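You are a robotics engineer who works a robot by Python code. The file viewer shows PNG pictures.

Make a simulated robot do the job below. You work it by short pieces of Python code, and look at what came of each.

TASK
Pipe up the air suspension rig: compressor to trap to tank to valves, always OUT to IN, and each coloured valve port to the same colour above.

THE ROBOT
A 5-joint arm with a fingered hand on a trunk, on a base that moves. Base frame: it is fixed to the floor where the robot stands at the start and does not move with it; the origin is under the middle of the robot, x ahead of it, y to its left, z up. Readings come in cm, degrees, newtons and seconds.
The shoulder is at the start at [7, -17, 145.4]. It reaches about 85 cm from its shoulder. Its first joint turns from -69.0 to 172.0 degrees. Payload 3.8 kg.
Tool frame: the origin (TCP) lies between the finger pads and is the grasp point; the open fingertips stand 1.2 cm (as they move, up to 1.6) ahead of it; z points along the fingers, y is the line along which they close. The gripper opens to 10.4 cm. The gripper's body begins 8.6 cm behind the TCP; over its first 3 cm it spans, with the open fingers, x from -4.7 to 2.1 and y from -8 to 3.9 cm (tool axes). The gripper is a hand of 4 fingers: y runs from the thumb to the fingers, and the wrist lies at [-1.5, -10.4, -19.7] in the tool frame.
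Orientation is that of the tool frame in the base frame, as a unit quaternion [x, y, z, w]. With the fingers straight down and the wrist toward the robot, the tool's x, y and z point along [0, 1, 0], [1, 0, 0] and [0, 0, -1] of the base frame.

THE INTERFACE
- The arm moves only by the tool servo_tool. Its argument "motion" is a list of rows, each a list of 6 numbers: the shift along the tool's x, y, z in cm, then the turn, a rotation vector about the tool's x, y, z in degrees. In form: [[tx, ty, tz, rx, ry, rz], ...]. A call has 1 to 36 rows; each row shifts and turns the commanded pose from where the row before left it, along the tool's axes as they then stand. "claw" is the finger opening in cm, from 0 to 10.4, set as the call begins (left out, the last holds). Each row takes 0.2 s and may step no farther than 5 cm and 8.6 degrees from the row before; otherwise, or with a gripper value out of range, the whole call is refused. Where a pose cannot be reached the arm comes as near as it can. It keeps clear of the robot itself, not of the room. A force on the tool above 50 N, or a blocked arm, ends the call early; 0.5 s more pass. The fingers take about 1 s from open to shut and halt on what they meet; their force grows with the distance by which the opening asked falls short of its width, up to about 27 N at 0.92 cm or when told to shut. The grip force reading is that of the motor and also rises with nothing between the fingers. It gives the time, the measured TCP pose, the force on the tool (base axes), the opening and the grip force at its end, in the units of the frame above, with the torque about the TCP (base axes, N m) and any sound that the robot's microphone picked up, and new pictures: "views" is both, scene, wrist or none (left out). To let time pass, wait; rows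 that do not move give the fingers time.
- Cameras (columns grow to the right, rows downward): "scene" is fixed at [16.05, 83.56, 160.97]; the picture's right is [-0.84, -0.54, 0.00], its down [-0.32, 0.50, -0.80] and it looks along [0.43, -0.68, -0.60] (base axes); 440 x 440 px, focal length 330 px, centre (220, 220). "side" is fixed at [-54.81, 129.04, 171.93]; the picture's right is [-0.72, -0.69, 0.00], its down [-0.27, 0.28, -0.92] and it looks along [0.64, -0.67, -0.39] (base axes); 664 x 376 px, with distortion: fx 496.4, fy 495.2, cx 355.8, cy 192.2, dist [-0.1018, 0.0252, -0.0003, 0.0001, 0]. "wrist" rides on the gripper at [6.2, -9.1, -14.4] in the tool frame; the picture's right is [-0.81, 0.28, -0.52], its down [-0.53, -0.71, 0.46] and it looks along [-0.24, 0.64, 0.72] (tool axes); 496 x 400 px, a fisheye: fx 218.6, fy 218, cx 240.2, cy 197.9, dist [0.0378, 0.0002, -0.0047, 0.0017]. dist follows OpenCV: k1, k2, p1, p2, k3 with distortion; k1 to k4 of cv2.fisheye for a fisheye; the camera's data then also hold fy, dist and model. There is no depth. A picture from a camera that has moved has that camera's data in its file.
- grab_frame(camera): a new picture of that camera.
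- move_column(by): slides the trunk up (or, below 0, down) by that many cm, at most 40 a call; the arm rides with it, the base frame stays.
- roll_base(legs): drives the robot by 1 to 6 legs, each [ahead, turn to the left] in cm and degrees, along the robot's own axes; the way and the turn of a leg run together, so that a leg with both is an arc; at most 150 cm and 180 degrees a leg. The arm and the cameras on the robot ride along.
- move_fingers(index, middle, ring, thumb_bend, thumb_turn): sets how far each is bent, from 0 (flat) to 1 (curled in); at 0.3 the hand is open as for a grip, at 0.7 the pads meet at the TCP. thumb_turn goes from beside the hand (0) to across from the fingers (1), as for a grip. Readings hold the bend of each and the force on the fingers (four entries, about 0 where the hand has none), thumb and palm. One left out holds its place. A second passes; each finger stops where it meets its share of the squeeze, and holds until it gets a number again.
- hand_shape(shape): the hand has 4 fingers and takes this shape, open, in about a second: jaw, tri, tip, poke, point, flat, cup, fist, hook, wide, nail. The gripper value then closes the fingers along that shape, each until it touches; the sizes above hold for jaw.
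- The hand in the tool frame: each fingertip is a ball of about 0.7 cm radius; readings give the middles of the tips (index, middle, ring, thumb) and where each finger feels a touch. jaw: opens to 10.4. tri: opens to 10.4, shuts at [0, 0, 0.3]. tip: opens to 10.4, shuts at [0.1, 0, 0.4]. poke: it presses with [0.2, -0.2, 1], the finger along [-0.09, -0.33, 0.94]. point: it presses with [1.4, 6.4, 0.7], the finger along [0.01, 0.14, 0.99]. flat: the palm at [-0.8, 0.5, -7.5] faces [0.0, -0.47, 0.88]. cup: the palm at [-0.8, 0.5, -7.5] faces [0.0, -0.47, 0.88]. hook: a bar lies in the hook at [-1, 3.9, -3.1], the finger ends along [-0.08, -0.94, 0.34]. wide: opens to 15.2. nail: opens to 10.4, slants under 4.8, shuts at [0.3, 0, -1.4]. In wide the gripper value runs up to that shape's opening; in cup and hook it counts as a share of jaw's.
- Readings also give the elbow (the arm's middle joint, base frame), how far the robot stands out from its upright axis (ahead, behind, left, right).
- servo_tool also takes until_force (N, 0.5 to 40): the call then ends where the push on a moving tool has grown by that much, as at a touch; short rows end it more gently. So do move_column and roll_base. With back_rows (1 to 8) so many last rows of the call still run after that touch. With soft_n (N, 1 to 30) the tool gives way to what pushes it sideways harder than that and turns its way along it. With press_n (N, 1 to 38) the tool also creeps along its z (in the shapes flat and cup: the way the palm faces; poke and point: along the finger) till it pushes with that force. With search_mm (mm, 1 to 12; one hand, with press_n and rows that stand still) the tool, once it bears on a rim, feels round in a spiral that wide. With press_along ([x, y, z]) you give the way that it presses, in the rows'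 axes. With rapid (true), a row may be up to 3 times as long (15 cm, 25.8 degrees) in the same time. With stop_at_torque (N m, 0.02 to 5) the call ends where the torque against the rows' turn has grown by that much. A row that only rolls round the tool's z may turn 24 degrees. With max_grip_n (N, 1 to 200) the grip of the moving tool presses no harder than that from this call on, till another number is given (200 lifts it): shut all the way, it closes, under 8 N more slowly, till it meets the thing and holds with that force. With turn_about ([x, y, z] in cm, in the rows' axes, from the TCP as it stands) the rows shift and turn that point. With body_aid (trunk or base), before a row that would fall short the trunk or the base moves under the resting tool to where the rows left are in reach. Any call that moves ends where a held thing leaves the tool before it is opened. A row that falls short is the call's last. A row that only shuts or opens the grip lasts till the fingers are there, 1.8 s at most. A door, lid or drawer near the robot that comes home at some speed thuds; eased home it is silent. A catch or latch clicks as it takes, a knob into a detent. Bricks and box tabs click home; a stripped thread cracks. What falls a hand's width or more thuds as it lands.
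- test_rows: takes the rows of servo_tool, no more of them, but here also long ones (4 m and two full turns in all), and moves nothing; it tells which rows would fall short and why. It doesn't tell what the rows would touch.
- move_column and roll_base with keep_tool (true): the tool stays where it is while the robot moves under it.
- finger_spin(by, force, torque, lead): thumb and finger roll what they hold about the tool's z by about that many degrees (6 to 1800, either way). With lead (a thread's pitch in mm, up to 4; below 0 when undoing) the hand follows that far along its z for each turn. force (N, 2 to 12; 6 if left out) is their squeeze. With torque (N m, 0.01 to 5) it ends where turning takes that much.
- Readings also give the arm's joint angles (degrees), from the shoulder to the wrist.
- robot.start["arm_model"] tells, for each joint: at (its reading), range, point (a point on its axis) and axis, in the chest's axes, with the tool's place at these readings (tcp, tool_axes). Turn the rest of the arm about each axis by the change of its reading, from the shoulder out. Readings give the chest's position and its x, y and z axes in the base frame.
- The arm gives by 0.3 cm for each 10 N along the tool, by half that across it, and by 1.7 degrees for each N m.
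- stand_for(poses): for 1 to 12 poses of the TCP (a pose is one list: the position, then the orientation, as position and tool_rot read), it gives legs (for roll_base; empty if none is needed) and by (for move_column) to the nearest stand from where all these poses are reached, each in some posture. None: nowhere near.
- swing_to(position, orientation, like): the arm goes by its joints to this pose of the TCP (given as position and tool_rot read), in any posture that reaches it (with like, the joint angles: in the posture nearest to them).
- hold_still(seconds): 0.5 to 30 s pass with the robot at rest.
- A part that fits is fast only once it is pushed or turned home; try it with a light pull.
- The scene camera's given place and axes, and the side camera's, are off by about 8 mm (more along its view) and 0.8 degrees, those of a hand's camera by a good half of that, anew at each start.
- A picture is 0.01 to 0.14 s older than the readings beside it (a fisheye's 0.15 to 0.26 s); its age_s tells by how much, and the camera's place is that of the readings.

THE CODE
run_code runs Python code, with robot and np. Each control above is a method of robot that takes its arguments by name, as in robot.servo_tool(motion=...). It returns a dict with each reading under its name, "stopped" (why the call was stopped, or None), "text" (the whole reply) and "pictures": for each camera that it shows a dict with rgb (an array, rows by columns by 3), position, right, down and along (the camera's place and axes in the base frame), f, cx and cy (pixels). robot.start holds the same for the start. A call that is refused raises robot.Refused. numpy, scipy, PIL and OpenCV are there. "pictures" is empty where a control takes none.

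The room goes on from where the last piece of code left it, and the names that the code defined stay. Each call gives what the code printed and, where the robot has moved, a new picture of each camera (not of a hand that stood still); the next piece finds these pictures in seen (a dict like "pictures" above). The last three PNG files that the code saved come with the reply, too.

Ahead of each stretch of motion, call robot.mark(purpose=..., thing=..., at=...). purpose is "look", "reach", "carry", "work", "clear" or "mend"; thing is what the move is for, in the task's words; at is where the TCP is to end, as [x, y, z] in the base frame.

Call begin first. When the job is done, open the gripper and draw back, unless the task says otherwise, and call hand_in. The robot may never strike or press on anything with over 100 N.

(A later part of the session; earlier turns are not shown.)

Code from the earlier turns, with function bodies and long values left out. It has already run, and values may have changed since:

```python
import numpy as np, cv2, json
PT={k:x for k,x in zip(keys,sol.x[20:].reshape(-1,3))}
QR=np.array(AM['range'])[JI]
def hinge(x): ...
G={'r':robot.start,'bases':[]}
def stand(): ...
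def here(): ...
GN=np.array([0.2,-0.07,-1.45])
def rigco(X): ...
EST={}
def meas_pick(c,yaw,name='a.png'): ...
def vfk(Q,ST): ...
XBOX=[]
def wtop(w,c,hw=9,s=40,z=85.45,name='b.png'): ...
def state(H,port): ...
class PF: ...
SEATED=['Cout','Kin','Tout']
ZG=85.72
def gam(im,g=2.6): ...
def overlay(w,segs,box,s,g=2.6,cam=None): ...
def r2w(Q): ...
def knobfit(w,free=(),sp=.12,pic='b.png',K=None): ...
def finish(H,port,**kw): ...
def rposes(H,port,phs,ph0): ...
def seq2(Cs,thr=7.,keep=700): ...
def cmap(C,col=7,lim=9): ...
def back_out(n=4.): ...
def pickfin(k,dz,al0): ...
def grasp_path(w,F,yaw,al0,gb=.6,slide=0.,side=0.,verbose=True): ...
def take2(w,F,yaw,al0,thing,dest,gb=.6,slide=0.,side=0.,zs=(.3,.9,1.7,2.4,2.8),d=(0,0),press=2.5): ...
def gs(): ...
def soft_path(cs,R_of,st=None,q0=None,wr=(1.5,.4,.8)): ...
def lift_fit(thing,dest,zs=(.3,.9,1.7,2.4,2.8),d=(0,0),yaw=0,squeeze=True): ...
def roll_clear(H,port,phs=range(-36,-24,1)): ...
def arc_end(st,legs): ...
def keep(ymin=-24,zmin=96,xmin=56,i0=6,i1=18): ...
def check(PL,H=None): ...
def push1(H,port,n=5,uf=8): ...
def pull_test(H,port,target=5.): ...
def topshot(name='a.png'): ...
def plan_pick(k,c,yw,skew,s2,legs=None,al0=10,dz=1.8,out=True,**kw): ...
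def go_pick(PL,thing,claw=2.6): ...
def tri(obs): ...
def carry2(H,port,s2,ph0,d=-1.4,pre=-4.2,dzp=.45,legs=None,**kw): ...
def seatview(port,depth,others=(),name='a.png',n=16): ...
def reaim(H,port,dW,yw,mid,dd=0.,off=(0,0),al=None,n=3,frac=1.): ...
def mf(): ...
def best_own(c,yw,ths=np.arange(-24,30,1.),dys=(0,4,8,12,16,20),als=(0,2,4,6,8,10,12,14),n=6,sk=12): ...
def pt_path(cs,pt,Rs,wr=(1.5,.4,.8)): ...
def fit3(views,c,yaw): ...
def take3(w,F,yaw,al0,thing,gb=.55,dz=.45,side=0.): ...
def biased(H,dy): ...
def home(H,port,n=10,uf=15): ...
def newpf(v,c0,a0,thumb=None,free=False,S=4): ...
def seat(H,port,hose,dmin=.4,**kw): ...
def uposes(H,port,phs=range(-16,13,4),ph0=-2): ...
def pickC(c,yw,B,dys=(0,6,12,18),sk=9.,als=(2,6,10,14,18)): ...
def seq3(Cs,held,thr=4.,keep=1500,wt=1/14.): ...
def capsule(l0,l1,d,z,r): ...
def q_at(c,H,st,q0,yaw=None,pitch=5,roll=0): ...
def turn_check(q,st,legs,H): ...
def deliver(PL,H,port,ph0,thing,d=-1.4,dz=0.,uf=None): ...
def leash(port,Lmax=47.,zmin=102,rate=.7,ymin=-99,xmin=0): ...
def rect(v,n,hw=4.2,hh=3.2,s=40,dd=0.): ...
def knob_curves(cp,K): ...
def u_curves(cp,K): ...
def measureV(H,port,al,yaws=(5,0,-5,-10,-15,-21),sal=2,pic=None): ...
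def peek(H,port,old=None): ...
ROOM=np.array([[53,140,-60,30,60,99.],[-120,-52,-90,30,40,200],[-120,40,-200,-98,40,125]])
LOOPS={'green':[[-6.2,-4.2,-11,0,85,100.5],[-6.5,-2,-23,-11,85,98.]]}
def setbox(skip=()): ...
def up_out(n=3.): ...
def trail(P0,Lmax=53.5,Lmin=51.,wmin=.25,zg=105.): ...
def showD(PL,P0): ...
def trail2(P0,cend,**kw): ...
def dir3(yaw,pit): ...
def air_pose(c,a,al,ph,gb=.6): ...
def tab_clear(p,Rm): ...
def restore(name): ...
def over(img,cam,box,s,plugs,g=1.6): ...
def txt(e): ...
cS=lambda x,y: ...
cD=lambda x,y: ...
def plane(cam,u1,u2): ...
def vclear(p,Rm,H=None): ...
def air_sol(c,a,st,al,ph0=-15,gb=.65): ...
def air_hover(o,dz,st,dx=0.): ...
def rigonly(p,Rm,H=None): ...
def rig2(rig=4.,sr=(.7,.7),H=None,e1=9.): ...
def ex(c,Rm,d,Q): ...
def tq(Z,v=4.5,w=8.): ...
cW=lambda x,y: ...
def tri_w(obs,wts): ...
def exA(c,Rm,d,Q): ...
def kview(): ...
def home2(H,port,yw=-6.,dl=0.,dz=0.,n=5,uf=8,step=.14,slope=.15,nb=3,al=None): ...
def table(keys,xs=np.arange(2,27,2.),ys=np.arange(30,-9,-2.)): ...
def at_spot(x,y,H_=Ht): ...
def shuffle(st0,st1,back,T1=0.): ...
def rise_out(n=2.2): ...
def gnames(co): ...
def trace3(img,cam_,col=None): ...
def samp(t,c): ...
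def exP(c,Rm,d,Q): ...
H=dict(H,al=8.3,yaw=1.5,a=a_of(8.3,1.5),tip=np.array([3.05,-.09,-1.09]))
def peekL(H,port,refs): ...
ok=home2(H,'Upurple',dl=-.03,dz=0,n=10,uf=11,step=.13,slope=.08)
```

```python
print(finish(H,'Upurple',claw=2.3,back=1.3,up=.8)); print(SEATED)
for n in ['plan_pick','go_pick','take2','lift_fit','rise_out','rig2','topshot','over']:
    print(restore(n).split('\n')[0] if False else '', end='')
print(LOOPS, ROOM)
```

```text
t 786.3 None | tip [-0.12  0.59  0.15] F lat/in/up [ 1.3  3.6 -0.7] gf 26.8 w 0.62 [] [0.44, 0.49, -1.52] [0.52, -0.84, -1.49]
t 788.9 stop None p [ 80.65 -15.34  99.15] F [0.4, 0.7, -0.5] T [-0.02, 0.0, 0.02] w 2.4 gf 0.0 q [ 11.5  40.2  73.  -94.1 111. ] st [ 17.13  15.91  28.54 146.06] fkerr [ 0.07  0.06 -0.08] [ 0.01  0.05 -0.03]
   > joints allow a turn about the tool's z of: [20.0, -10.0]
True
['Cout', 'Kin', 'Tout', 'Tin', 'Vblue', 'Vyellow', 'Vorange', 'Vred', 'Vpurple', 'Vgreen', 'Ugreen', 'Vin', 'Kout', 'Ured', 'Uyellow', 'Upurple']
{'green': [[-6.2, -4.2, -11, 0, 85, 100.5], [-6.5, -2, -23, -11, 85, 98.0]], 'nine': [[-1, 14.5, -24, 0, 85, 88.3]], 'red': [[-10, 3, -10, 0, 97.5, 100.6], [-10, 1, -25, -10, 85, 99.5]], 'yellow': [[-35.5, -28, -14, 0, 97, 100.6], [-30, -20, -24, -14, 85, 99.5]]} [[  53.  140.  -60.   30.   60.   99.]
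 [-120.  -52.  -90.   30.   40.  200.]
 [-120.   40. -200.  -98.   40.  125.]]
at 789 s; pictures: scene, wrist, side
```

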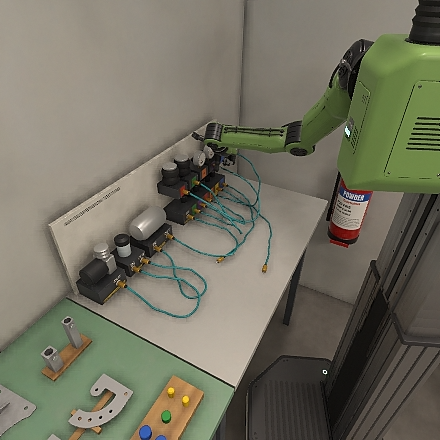

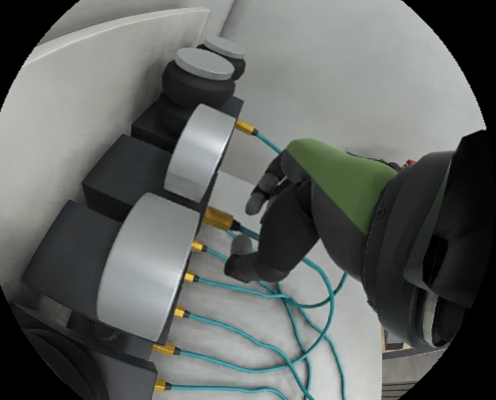

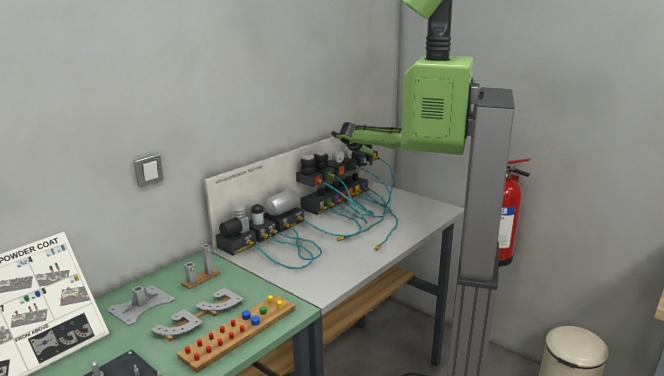

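```python
import io,contextlib
def src(n):
    b=io.StringIO()
    with contextlib.redirect_stdout(b):
        s=restore(n)
    return s
for n in ['plan_pick','go_pick','take2','lift_fit','rise_out','rig2','topshot','over','carry2','deliver','leash','biased']:
    try: print(src(n)); print()
    except Exception as e: print(n,'ERR',e)
topshot()
```

```text
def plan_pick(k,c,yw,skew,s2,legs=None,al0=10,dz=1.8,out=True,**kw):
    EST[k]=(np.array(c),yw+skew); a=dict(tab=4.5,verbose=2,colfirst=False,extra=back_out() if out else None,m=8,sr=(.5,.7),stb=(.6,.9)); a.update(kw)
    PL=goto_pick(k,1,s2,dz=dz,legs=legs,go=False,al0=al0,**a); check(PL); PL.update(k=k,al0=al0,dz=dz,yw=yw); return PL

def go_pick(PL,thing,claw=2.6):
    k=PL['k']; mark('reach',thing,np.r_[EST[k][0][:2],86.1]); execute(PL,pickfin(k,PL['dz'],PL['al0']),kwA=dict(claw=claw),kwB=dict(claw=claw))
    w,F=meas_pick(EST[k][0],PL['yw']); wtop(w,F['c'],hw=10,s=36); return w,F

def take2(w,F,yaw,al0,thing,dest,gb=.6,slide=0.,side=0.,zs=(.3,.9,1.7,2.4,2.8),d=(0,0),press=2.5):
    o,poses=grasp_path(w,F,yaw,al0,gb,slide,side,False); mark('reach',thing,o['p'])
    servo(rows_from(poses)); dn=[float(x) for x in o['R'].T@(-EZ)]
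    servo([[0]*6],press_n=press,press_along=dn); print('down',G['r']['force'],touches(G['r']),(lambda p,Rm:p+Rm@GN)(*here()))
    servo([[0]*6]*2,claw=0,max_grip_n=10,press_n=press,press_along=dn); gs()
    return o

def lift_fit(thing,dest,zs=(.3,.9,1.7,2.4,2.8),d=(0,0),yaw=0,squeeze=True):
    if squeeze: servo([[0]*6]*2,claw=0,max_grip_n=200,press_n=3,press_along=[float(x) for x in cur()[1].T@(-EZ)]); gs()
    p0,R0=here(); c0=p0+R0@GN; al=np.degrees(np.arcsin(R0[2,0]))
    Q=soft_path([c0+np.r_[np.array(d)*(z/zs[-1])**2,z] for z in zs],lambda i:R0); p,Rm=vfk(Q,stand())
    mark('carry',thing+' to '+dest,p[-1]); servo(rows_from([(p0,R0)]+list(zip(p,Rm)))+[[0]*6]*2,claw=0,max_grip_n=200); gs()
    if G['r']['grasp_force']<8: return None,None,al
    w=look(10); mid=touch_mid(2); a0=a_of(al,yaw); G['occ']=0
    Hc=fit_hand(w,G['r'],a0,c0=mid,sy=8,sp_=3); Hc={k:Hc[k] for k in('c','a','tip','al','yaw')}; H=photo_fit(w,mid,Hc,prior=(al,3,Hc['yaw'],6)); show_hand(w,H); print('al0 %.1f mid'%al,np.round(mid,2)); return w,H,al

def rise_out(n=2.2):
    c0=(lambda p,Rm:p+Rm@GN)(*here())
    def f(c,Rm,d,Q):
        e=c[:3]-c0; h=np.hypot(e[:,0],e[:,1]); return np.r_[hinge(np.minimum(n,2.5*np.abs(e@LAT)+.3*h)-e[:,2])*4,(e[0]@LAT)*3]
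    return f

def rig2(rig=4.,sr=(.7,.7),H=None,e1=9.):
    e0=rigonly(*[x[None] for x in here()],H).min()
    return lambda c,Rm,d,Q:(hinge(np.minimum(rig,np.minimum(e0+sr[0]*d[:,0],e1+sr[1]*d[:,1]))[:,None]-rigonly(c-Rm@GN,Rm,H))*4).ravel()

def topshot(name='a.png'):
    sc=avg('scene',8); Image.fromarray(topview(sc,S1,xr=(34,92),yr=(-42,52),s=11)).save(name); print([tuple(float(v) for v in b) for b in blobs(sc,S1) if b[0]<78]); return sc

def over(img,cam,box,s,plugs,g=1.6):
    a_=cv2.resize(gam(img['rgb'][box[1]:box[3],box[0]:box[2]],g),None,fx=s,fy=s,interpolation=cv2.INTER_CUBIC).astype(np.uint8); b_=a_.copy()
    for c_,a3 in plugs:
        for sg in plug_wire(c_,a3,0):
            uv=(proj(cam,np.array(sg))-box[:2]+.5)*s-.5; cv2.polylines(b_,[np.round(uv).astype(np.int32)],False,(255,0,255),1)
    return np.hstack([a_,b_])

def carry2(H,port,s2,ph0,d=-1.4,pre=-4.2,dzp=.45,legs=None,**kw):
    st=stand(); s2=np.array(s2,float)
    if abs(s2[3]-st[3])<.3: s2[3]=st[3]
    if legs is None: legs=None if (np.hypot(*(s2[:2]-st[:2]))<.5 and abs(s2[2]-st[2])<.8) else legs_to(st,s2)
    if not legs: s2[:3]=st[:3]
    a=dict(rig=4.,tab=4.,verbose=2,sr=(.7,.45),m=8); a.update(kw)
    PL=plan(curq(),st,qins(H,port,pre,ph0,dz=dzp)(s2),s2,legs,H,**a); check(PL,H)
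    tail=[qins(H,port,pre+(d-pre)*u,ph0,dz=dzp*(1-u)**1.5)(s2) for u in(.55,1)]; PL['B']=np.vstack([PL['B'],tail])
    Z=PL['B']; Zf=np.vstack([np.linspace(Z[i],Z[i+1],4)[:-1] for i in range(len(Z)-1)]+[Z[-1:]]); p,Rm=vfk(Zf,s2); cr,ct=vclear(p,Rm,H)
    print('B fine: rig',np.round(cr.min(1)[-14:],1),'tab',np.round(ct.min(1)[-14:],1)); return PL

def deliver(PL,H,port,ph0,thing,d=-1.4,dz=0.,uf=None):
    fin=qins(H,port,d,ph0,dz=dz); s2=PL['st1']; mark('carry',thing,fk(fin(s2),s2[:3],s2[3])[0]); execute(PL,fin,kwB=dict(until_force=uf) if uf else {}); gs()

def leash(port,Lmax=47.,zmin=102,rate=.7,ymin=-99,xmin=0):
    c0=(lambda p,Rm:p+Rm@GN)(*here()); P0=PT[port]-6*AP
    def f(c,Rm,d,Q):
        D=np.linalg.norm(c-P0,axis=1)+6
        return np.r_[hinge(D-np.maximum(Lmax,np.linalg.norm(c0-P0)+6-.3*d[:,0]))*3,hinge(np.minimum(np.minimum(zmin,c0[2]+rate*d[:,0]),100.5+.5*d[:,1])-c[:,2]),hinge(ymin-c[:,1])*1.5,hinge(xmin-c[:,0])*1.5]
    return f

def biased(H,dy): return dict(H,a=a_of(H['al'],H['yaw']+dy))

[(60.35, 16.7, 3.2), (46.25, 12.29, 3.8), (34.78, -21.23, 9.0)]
at 789 s; pictures: a.png
```

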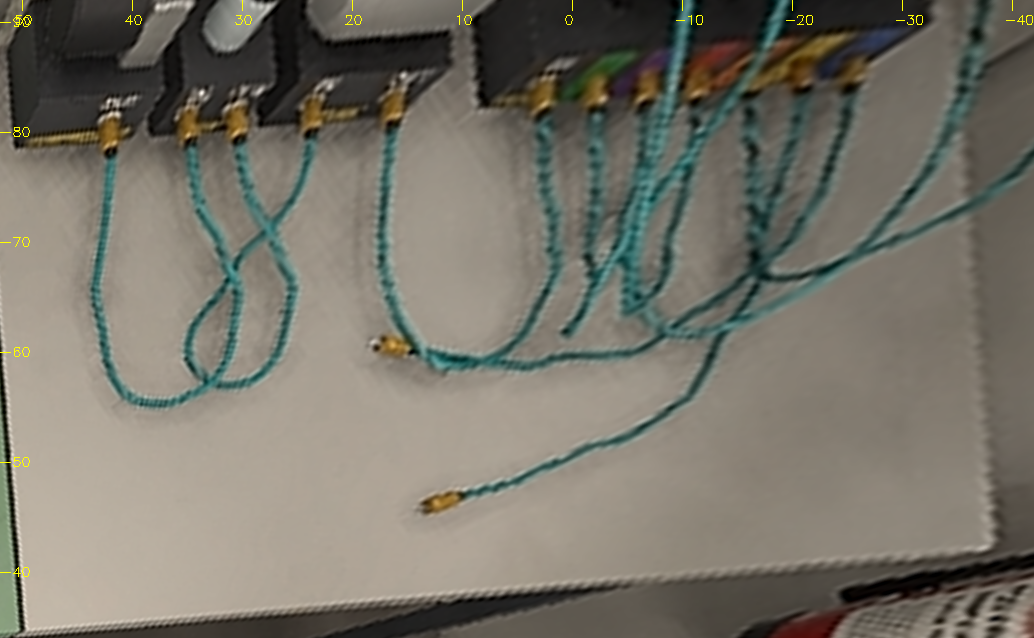

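```python
for p_ in ['Ured','Ugreen','Uorange','Upurple','Ublue','Uyellow','Vpurple','Vorange','Vblue','Vyellow']: print(p_,np.round(PT[p_],2),np.round(rigco(PT[p_]),2))
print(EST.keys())
print(src('goto_pick'))
LOOPS['purple']=[[-23.5,-18,-13,0,96.5,100.6],[-22,-9,-25,-13,85,99.3]]
```

```text
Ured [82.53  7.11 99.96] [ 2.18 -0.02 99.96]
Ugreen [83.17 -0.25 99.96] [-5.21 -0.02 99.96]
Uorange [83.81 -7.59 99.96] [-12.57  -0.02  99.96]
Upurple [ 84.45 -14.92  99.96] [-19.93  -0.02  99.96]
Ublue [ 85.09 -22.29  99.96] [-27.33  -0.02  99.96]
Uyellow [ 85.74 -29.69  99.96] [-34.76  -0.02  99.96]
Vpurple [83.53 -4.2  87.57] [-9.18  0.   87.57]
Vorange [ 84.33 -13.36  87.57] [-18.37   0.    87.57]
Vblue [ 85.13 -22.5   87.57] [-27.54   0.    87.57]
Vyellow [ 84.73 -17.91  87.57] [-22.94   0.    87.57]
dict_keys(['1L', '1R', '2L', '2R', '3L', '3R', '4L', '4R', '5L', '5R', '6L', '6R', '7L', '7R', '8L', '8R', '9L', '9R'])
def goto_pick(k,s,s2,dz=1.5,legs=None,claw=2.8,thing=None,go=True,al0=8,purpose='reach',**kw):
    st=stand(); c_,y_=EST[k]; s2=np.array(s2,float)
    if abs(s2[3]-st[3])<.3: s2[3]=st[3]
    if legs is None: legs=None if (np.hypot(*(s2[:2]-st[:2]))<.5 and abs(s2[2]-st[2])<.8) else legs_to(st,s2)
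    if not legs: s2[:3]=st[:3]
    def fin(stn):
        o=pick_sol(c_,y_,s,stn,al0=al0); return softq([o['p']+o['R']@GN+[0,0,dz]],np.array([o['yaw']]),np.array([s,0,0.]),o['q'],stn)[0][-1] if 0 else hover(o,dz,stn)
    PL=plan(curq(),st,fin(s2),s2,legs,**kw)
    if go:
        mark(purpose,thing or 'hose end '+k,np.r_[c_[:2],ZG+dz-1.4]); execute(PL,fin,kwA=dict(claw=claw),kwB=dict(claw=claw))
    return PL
at 789 s; pictures: none, as the robot has not moved
```

```python
setbox()
ro=rise_out(); r2=rig2(5.)
PL=plan_pick('6L',(46.25,12.3),108,-3,stand(),al0=11,dz=1.8,tab=6,rig=4.,extra=lambda *a:np.r_[ro(*a),r2(*a)])
print(src('showD')); print(src('tq'))
```

```text
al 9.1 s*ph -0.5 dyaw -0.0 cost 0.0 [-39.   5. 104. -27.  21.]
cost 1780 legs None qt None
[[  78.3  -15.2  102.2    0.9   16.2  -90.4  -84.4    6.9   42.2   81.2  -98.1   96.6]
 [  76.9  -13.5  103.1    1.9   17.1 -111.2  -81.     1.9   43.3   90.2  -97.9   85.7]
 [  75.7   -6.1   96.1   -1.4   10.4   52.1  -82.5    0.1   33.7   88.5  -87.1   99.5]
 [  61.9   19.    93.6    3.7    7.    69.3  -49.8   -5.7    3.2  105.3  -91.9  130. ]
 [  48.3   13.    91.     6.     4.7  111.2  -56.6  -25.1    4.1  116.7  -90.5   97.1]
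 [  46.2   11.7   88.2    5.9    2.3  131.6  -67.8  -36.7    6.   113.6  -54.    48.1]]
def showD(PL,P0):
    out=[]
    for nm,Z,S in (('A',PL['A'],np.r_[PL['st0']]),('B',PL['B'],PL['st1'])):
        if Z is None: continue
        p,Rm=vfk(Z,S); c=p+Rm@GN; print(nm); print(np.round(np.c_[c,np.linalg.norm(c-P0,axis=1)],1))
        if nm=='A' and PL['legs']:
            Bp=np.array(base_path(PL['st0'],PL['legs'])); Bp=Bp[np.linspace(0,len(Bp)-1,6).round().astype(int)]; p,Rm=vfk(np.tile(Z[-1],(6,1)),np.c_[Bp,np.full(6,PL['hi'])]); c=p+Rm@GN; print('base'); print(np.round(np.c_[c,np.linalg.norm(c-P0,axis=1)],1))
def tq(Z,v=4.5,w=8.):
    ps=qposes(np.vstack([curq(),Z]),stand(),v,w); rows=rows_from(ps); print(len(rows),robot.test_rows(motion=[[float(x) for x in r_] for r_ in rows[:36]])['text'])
at 789 s; pictures: none, as the robot has not moved
```

```python
for n in ['plan','check','q_at','runq','execute','pickfin','hover','pick_sol','vclear','rigonly']:
    try: print(src(n)); print()
    except Exception as e: print(n,'ERR',e)
```

```text
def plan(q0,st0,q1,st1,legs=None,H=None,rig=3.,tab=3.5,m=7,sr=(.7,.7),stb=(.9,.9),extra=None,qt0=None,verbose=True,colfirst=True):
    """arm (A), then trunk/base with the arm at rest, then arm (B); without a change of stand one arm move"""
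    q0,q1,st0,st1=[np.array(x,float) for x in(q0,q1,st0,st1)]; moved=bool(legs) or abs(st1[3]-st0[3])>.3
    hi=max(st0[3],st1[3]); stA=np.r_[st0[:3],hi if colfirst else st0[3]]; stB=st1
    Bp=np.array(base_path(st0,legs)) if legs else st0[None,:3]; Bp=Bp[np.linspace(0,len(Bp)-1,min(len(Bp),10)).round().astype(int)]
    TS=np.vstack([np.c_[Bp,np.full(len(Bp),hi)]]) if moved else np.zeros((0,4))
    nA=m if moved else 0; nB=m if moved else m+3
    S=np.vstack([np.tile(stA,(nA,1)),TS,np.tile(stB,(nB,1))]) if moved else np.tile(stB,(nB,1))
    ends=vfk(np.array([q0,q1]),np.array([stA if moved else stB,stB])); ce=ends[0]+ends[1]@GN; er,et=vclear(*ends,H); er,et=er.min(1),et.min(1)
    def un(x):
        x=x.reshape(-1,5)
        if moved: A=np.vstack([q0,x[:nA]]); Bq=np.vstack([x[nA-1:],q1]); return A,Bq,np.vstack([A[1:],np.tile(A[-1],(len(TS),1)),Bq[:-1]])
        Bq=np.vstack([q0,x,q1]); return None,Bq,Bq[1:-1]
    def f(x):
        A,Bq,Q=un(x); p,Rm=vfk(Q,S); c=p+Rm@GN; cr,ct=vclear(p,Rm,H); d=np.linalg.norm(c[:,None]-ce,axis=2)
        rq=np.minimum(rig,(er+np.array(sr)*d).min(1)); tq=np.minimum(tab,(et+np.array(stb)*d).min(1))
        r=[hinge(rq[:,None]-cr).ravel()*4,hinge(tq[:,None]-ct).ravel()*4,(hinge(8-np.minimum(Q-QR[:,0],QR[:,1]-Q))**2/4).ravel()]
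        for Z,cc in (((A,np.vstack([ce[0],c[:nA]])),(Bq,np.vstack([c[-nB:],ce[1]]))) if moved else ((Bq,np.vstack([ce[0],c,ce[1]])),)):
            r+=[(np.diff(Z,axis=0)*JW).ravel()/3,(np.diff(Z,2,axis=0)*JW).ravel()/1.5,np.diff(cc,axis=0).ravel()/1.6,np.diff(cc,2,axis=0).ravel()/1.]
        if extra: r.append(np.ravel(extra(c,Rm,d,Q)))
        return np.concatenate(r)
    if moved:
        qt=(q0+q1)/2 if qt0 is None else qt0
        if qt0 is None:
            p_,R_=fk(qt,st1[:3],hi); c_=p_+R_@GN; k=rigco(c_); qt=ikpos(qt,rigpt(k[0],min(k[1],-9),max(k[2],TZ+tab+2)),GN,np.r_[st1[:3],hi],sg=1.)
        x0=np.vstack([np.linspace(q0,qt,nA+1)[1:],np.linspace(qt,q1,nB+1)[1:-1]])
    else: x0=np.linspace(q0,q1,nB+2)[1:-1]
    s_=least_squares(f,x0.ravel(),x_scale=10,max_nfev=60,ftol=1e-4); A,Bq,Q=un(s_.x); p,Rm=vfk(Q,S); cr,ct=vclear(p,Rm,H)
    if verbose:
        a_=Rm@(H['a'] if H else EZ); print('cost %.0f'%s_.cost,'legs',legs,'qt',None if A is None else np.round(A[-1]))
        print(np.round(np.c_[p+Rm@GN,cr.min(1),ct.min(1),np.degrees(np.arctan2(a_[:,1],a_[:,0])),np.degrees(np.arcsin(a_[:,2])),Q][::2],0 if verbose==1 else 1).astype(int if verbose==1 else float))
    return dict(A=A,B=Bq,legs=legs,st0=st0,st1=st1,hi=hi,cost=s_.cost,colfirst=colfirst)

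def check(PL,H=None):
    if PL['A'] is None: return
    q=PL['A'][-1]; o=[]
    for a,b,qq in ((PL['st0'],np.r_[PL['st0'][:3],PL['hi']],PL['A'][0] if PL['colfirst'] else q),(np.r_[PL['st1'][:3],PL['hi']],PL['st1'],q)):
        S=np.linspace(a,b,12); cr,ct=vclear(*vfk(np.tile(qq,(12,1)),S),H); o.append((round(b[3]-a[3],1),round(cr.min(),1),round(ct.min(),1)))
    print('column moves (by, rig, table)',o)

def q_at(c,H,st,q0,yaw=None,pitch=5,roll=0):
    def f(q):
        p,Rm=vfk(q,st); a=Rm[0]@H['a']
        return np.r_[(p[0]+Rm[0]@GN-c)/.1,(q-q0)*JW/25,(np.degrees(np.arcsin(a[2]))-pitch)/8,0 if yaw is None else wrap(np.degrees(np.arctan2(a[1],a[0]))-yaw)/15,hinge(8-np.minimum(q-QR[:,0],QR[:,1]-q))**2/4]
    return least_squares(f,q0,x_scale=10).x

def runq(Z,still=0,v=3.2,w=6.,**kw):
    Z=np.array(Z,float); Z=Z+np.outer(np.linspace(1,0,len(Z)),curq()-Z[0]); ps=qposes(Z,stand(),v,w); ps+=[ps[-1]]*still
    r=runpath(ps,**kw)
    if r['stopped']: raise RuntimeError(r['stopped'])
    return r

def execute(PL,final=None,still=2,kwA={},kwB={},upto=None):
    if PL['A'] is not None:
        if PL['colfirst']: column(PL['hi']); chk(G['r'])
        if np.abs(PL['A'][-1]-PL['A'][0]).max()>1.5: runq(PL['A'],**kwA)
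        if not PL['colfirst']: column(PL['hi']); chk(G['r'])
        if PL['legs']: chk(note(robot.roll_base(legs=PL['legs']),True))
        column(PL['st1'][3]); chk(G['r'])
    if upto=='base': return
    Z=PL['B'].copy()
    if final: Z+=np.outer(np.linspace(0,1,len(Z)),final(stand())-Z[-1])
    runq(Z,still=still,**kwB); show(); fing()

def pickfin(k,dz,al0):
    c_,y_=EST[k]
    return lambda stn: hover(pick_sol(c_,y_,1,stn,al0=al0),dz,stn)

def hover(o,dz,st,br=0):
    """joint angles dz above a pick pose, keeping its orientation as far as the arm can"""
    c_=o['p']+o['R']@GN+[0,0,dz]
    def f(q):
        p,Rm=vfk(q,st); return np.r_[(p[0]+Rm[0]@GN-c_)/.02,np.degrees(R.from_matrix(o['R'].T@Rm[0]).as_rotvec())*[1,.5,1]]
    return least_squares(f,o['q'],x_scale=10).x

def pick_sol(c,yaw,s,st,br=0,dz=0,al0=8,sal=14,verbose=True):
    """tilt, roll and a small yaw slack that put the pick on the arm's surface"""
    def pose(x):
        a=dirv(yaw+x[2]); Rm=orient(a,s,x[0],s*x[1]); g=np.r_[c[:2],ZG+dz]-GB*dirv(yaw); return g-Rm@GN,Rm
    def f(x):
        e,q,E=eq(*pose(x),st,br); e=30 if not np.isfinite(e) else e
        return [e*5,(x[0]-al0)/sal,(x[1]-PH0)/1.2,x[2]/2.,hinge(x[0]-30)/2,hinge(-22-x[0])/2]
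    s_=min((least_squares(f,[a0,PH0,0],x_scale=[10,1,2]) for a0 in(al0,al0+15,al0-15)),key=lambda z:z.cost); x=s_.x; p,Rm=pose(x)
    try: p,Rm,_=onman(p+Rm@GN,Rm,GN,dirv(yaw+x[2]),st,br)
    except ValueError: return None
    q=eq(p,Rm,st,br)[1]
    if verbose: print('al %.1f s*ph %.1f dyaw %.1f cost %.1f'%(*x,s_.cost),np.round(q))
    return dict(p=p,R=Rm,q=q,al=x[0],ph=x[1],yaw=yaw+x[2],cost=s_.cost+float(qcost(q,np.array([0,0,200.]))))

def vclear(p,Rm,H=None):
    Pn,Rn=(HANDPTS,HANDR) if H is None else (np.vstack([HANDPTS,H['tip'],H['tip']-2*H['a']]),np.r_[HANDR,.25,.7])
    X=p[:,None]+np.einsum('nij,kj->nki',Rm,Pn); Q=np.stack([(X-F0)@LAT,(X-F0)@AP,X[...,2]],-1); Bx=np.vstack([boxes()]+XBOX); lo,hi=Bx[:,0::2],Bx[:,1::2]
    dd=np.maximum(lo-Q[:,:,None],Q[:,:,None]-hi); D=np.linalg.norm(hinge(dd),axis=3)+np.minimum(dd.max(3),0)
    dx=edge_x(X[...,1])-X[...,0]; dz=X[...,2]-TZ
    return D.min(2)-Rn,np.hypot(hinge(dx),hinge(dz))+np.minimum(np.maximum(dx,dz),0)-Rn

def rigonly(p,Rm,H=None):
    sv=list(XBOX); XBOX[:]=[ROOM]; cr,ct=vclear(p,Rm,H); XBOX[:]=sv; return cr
at 789 s; pictures: none, as the robot has not moved
```

```python
def over_top(z=104.,r0=1.2,r1=.75,z1=88.):
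    c0=(lambda p,Rm:p+Rm@GN)(*here())
    def f(c,Rm,d,Q):
        return hinge(np.minimum(z,np.minimum(c0[2]+r0*d[:,0],z1+r1*np.maximum(d[:,1]-3,0)))-c[:,2])*2
    return f
ot=over_top(104.5)
sv=list(XBOX); XBOX[:]=[ROOM]
PL=plan_pick('6L',(46.25,12.3),108,-3,stand(),al0=11,dz=1.8,tab=6,rig=4.,extra=lambda *a:np.r_[ro(*a),r2(*a),ot(*a)])
XBOX[:]=sv
Z=PL['B']; Zf=np.vstack([np.linspace(Z[i],Z[i+1],3)[:-1] for i in range(len(Z)-1)]+[Z[-1:]]); p,Rm=vfk(Zf,stand()); cr,ct=vclear(p,Rm)
c=p+Rm@GN
print(np.round(np.c_[c,[rigco(x)[:2] for x in c],cr.min(1),cr.argmin(1),ct.min(1),rigonly(p,Rm).min(1),Zf],1))
```

```text
al 9.1 s*ph -0.5 dyaw -0.0 cost 0.0 [-39.   5. 104. -27.  21.]
cost 152 legs None qt None
[[  78.7  -14.8  103.4    5.    17.3  -49.9  -83.2    6.4   42.8   83.9  -99.2  102.4]
 [  73.6   -8.6  104.8    7.5   18.8 -105.9  -82.8   -3.4   41.9  104.8 -102.9   84.7]
 [  66.8   -0.6  104.    12.    18.2 -136.3  -83.1  -12.9   36.   121.6  -98.5   68.1]
 [  59.6    5.4  100.3   17.1   14.4 -179.4  -82.3  -23.    26.6  127.6  -84.9   53.7]
 [  53.4    9.    95.    22.9    9.1  151.   -80.2  -32.3   17.   123.9  -65.    41. ]
 [  48.1   11.2   89.9   28.3    4.1  123.   -79.9  -39.1    8.5  115.1  -42.    28.5]]
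[[  80.6  -15.3  100.7  -20.    -3.9   -0.6    0.    14.9    2.8   11.5   40.2   73.   -94.1  111. ]
 [  79.7  -15.1  102.1  -19.7   -4.7    0.7    1.    16.1    3.9    8.9   41.5   78.4  -96.6  106.7]
 [  78.7  -14.8  103.4  -19.4   -5.7    2.     1.    17.3    5.     6.4   42.8   83.9  -99.2  102.4]
 [  77.6  -13.5  104.   -18.    -6.7    2.7    0.    17.9    5.5    3.9   43.    89.2 -100.6   97.9]
 [  76.4  -12.2  104.5  -16.6   -7.8    3.3    0.    18.4    6.1    1.4   43.2   94.6 -102.1   93.5]
 [  75.   -10.4  104.6  -14.6   -9.     3.3    2.    18.6    6.7   -1.    42.5   99.7 -102.5   89.1]
 [  73.6   -8.6  104.8  -12.7  -10.3    3.7    2.    18.8    7.5   -3.4   41.9  104.8 -102.9   84.7]
 [  72.    -6.5  104.6  -10.5  -11.7    3.6    0.    18.7    8.3   -5.8   40.7  109.5 -102.3   80.5]
 [  70.3   -4.5  104.6   -8.4  -13.2    4.     0.    18.8    9.4   -8.1   39.5  114.1 -101.7   76.2]
 [  68.6   -2.5  104.2   -6.2  -14.8    3.9    0.    18.4   10.6  -10.5   37.7  117.8 -100.1   72.2]
 [  66.8   -0.6  104.    -4.1  -16.4    3.7    0.    18.2   12.   -12.9   36.   121.6  -98.5   68.1]
 [  64.9    1.2  103.1   -2.2  -18.1    2.8    0.    17.3   13.1  -15.4   33.7  124.   -95.6   64.4]
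 [  63.     2.8  102.5   -0.4  -19.8    2.1    0.    16.6   14.5  -18.    31.4  126.3  -92.8   60.6]
 [  61.3    4.1  101.3    1.1  -21.4    0.9    0.    15.4   15.7  -20.5   29.   126.9  -88.9   57.2]
 [  59.6    5.4  100.3    2.5  -23.     0.8    0.    14.4   17.1  -23.    26.6  127.6  -84.9   53.7]
 [  58.     6.4   98.9    3.6  -24.5    0.8    5.    13.    18.5  -25.4   24.2  127.1  -80.2   50.5]
 [  56.4    7.4   97.7    4.7  -26.    -0.     6.    11.8   20.   -27.9   21.8  126.5  -75.5   47.2]
 [  54.9    8.2   96.3    5.7  -27.4    0.6    7.    10.4   21.4  -30.1   19.4  125.2  -70.2   44.1]
 [  53.4    9.    95.     6.6  -28.9    1.     8.     9.1   22.9  -32.3   17.   123.9  -65.    41. ]
 [  52.     9.7   93.7    7.4  -30.2    1.2    8.     7.8   24.4  -34.3   14.7  122.   -59.4   37.9]
 [  50.6   10.3   92.4    8.1  -31.6    2.6    8.     6.6   26.   -36.2   12.5  120.1  -53.7   34.8]
 [  49.4   10.8   91.1    8.7  -32.7    3.8    8.     5.3   27.2  -37.7   10.5  117.6  -47.8   31.6]
 [  48.1   11.2   89.9    9.2  -33.9    5.2    8.     4.1   28.3  -39.1    8.5  115.1  -42.    28.5]
 [  47.3   11.5   88.7    9.6  -34.7    6.     4.     2.9   29.1  -39.9    7.1  112.   -35.9   25.1]
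 [  46.4   11.7   87.5    9.9  -35.6    6.5    4.     1.8   30.1  -40.7    5.7  108.9  -29.8   21.8]]
at 789 s; pictures: none, as the robot has not moved
```

```python
def showfine(PL,H=None):
    Z=PL['B']; Zf=np.vstack([np.linspace(Z[i],Z[i+1],3)[:-1] for i in range(len(Z)-1)]+[Z[-1:]]); p,Rm=vfk(Zf,PL['st1']); cr,ct=vclear(p,Rm,H); c=p+Rm@GN
    print(np.round(np.c_[c,[rigco(x)[:2] for x in c],cr.min(1),cr.argmin(1),ct.min(1),rigonly(p,Rm,H).min(1),Zf],1))
ot=over_top(106.,r1=.95)
setbox()
PL=plan_pick('6L',(46.25,12.3),108,-3,stand(),al0=11,dz=1.8,tab=6,rig=3.5,extra=lambda *a:np.r_[ro(*a),r2(*a),ot(*a)])
showfine(PL); print(QR); tq(PL['B'])
```

```text
al 9.1 s*ph -0.5 dyaw -0.0 cost 0.0 [-39.   5. 104. -27.  21.]
cost 174 legs None qt None
[[ 79.1 -14.9 103.2   1.8  17.1 -39.6 -82.4   5.6  43.   84.1 -97.1 103. ]
 [ 74.6  -8.1 106.    4.4  19.9 -73.8 -83.1  -4.7  43.6 107.1 -99.4  85.1]
 [ 67.4   0.7 105.9   5.6  20.1 -89.4 -86.3 -14.7  38.1 125.7 -93.9  67.3]
 [ 59.2   7.5 103.3   4.5  17.5 139.1 -86.5 -25.5  27.3 134.  -81.1  51.2]
 [ 53.2  10.6  97.7   3.5  11.9 126.3 -82.1 -34.3  16.4 128.8 -62.3  37.4]
 [ 48.4  11.6  90.8   5.3   5.1 113.9 -80.7 -39.6   8.5 116.6 -41.   26.7]]
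[[ 80.6 -15.3 100.7 -20.   -3.9  -0.6   0.   14.9   2.8  11.5  40.2  73.  -94.1 111. ]
 [ 79.9 -15.2 101.9 -19.8  -4.6   0.6   1.   16.    3.8   8.6  41.6  78.5 -95.6 107. ]
 [ 79.1 -14.9 103.2 -19.4  -5.4   1.8   1.   17.1   4.6   5.6  43.   84.1 -97.1 103. ]
 [ 78.3 -13.5 104.2 -18.   -6.    2.9   0.   18.1   4.9   3.   43.6  90.  -98.2  98.6]
 [ 77.3 -12.1 105.2 -16.5  -6.9   4.    0.   19.    5.2   0.4  44.2  95.9 -99.3  94.2]
 [ 76.  -10.1 105.5 -14.4  -8.    4.    2.   19.4   5.6  -2.1  43.9 101.5 -99.4  89.6]
 [ 74.6  -8.1 106.  -12.3  -9.2   4.4   2.   19.9   6.4  -4.7  43.6 107.1 -99.4  85.1]
 [ 73.   -5.9 106.   -9.9 -10.6   4.7   0.   19.9   7.3  -7.2  42.5 112.2 -98.5  80.5]
 [ 71.3  -3.7 106.1  -7.6 -12.2   5.    0.   20.2   8.4  -9.7  41.5 117.2 -97.6  76. ]
 [ 69.4  -1.4 105.9  -5.2 -13.8   5.    0.   20.    9.7 -12.2  39.8 121.5 -95.7  71.7]
 [ 67.4   0.7 105.9  -2.9 -15.6   5.6   2.   20.1  11.2 -14.7  38.1 125.7 -93.9  67.3]
 [ 65.4   2.7 105.4  -0.7 -17.5   5.1   0.   19.6  12.9 -17.3  35.7 128.7 -91.1  63.1]
 [ 63.3   4.6 105.1   1.3 -19.4   4.9   0.   19.4  14.6 -20.   33.3 131.7 -88.3  59. ]
 [ 61.3   6.1 104.1   3.  -21.3   4.2   0.   18.3  16.4 -22.7  30.3 132.9 -84.7  55.1]
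 [ 59.2   7.5 103.3   4.6 -23.2   4.5   0.   17.5  18.  -25.5  27.3 134.  -81.1  51.2]
 [ 57.6   8.5 101.9   5.7 -24.7   4.1   6.   16.2  19.2 -27.9  24.5 133.3 -76.6  47.6]
 [ 56.    9.4 100.7   6.7 -26.3   3.5   6.   14.9  20.6 -30.3  21.6 132.6 -72.2  44. ]
 [ 54.6  10.   99.2   7.5 -27.5   3.3   7.   13.4  21.8 -32.3  19.  130.7 -67.2  40.7]
 [ 53.2  10.6  97.7   8.2 -28.9   3.5   7.   11.9  23.3 -34.3  16.4 128.8 -62.3  37.4]
 [ 52.   11.   95.9   8.7 -30.    3.4   8.   10.2  24.5 -35.8  14.2 126.1 -57.1  34.6]
 [ 50.7  11.3  94.3   9.1 -31.3   3.5   8.    8.5  25.9 -37.4  12.  123.3 -51.9  31.7]
 [ 49.7  11.4  92.5   9.4 -32.4   4.2   8.    6.8  27.1 -38.5  10.3 119.9 -46.4  29.2]
 [ 48.4  11.6  90.8   9.6 -33.6   5.3   8.    5.1  28.2 -39.6   8.5 116.6 -41.   26.7]
 [ 47.5  11.7  89.1   9.8 -34.5   6.1   8.    3.4  29.  -40.2   7.1 112.7 -35.4  24.3]
 [ 46.4  11.7  87.5   9.9 -35.6   6.5   4.    1.8  30.1 -40.7   5.7 108.9 -29.8  21.8]]
[[ -66.  170.]
 [ -23.  147.]
 [   2.  144.]
 [-115.  115.]
 [-172.  172.]]
19 every row is in reach
fingertips at the last pose, as now bent (base frame): [[48.4, 12.2, 87.5], [46.5, 10.1, 90.7], [46.7, 8.3, 91.2], [44.6, 11.2, 87.6]]
at 789 s; pictures: scene, wrist, side
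```

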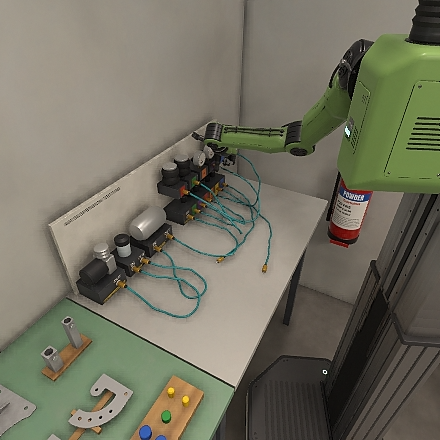

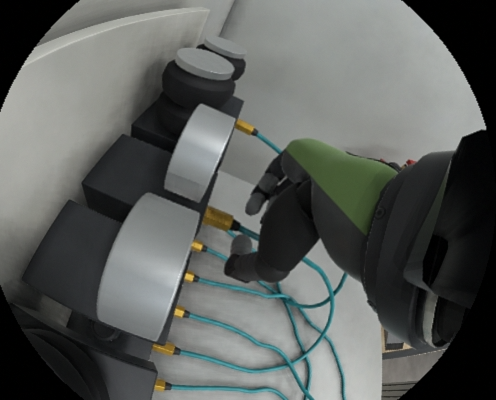

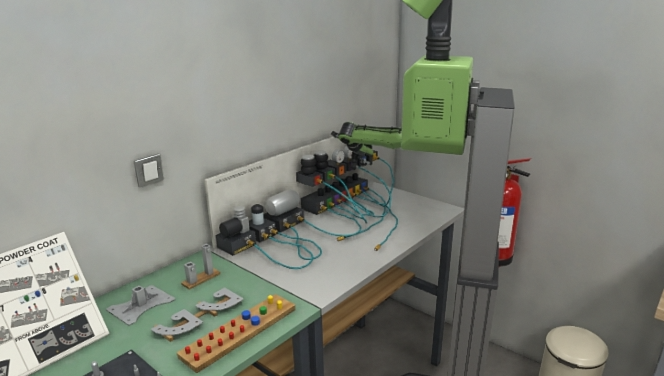

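```python
w,F=go_pick(PL,'orange hose, free plug',claw=2.4); print({k:np.round(v,2) for k,v in F.items() if k in('c','yaw','cost','err')})
```

```text
al 9.1 s*ph -0.5 dyaw -0.0 cost 0.0 [-39.   5. 104. -27.  21.]
rows 26 clear [2.78 1.76] every row is in reach
t 794.3 stop None p [46.46 11.74 86.09] F [-0.4, -0.9, -0.3] T [0.02, 0.04, 0.03] w 2.4 gf 0.0 q [-40.7   5.6 109.1 -30.2  21.9] st [ 17.14  15.91  28.54 146.06] fkerr [ 0.01 -0.09 -0.04] [ 0.06 -0.08 -0.04]
   > mean force: [0.09, 0.01, -0.34]
   > joints allow a turn about the tool's z of: [0.0, 0.0]
ff [0.0, 0.1, 0.1, 0.0, 0.0, 0.1] tips [[0.23, 1.87, -1.38], [-0.81, -0.43, -4.78], [-2.46, -0.71, -5.55], [0.22, -2.0, -1.47]] bend [0.71, 0.93, 0.95, 0.5, 1.0]
Traceback (most recent call last):
  File "code243", line 6, in go_pick
    w,F=meas_pick(EST[k][0],PL['yw']); wtop(w,F['c'],hw=10,s=36); return w,F
        ~~~~~~~~~^^^^^^^^^^^^^^^^^^^^
  File "code74", line 5, in meas_pick
    w=look(); F=fit_table(w,c,yaw); im=show_fit(w,F['cam'],F['P'],plug_wire(F['c'],dirv(F['yaw'])),(200,190,290,265),7); Image.fromarray(im).save(name)
                ~~~~~~~~~^^^^^^^^^
  File "code45", line 30, in fit_table
    cam=cam or hc(w); uv=proj(cam,guess); H,Wd=w['rgb'].shape[:2]
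                         ~~~~^^^^^^^^^^^
  File "code2", line 26, in proj
    c=(X-p['position'])@np.array([p['right'],p['down'],p['along']]).T
       ~^~~~~~~~~~~~~~
ValueError: operands could not be broadcast together with shapes (1,2) (3,)
at 794 s; pictures: scene, wrist, side
```

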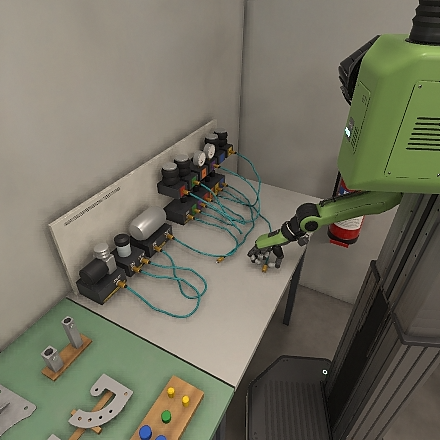

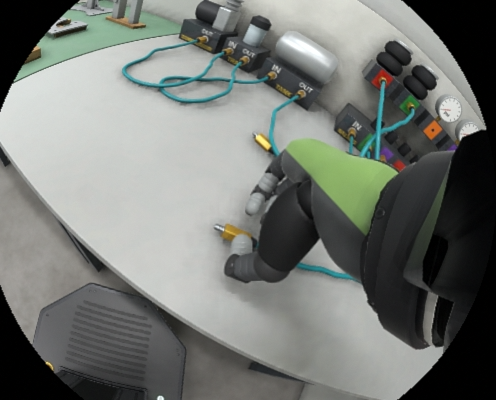

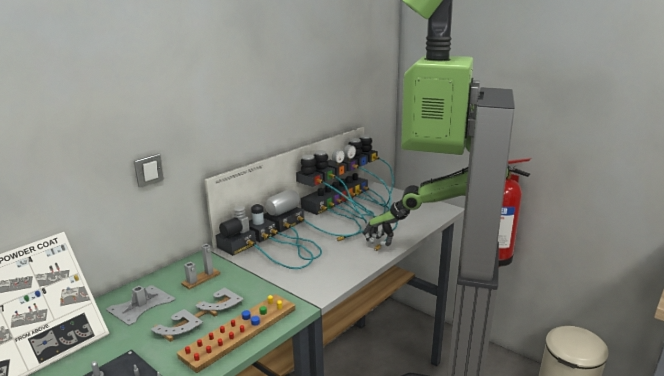

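```python
print(EST['3L'],ZG)
EST['6L']=(np.array([46.25,12.3,EST['3L'][0][2]]),EST['6L'][1])
w,F=meas_pick(EST['6L'][0],108); wtop(w,F['c'],hw=10,s=36); print(F.keys(), F['c'],F['yaw'])
```

```text
(array([57.95, 36.4 , 85.71]), 85.0) 85.72
plug [46.22 11.88 85.71] moved [-0.03 -0.42  0.  ] yaw 108.9 inl 0.6
dict_keys(['c', 'yaw', 'x', 'P', 'box', 'inl', 'cam']) [46.22 11.88 85.71] 108.87229315431394
at 794 s; pictures: a.png, b.png
```

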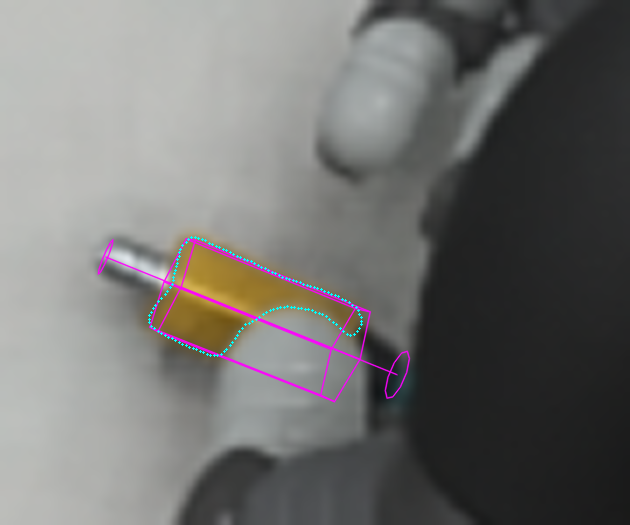

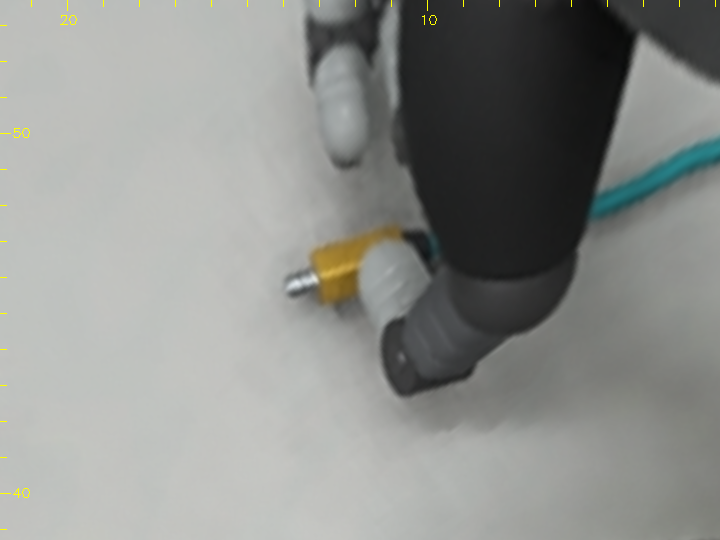

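```python
thing='orange hose, free plug'
o=take2(w,F,F['yaw']-3,11,thing,'upper orange port',gb=.7)
```

```text
al 8.2 s*ph -0.5 dyaw -0.0 cost 0.0 [-40.   6. 105. -27.  21.]
down [-1.3, -0.3, 2.2] [None, None, None, [-0.17, -2.18, -0.71]] [46.59 11.16 85.74]
t 797.3 w 1.03 gf 10.1 touch [0.35, 0.71, -1.45] [0.31, -0.69, -1.75] F [-0.1  0.2  0.7] tips [0.43, 1.04, -1.34] [0.32, -1.37, -1.56]
at 797 s; pictures: scene, wrist, side
```

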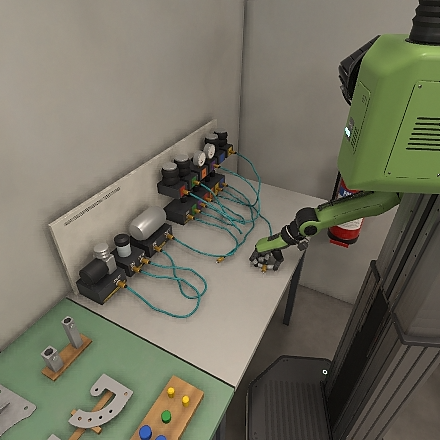

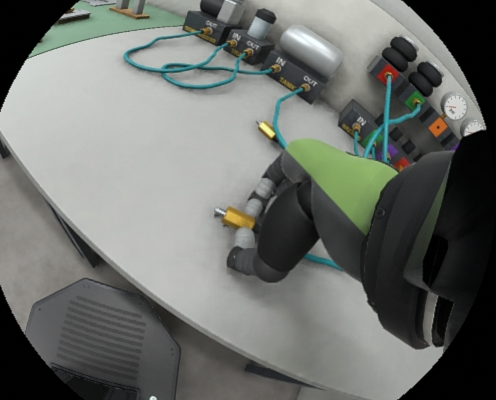

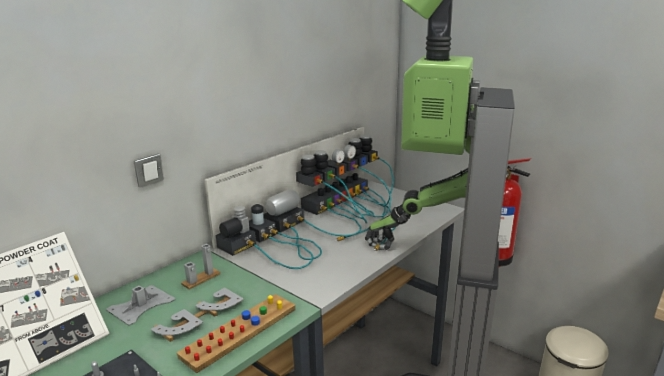

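```python
w,H,al=lift_fit(thing,'upper orange port',yaw=0,d=(0,-.6),squeeze=False)
print({k:np.round(H[k],2) for k in('c','tip','al','yaw','roll')},al)
```

```text
t 798.9 w 0.61 gf 26.6 touch [0.34, 0.61, -1.35] [0.29, -0.7, -1.57] F [0.3 0.  0.1] tips [0.37, 0.89, -1.49] [0.14, -1.19, -1.62]
photo al 6.5 yaw -4.5 roll 33 x [ 0.8   0.01 -0.03] sd [1.3 1. ] tip [ 3.18 -0.31 -1.17] noise 29 [(7, 222), (6, 73), (7, 73)]
al0 8.3 mid [ 0.31 -0.09 -1.46]
{'c': array([ 1.1 , -0.14, -1.4 ]), 'tip': array([ 3.18, -0.31, -1.17]), 'al': np.float64(6.47), 'yaw': np.float64(-4.53), 'roll': np.float64(32.78)} 8.274297732750425
at 799 s; pictures: scene, wrist, side, a.png
```

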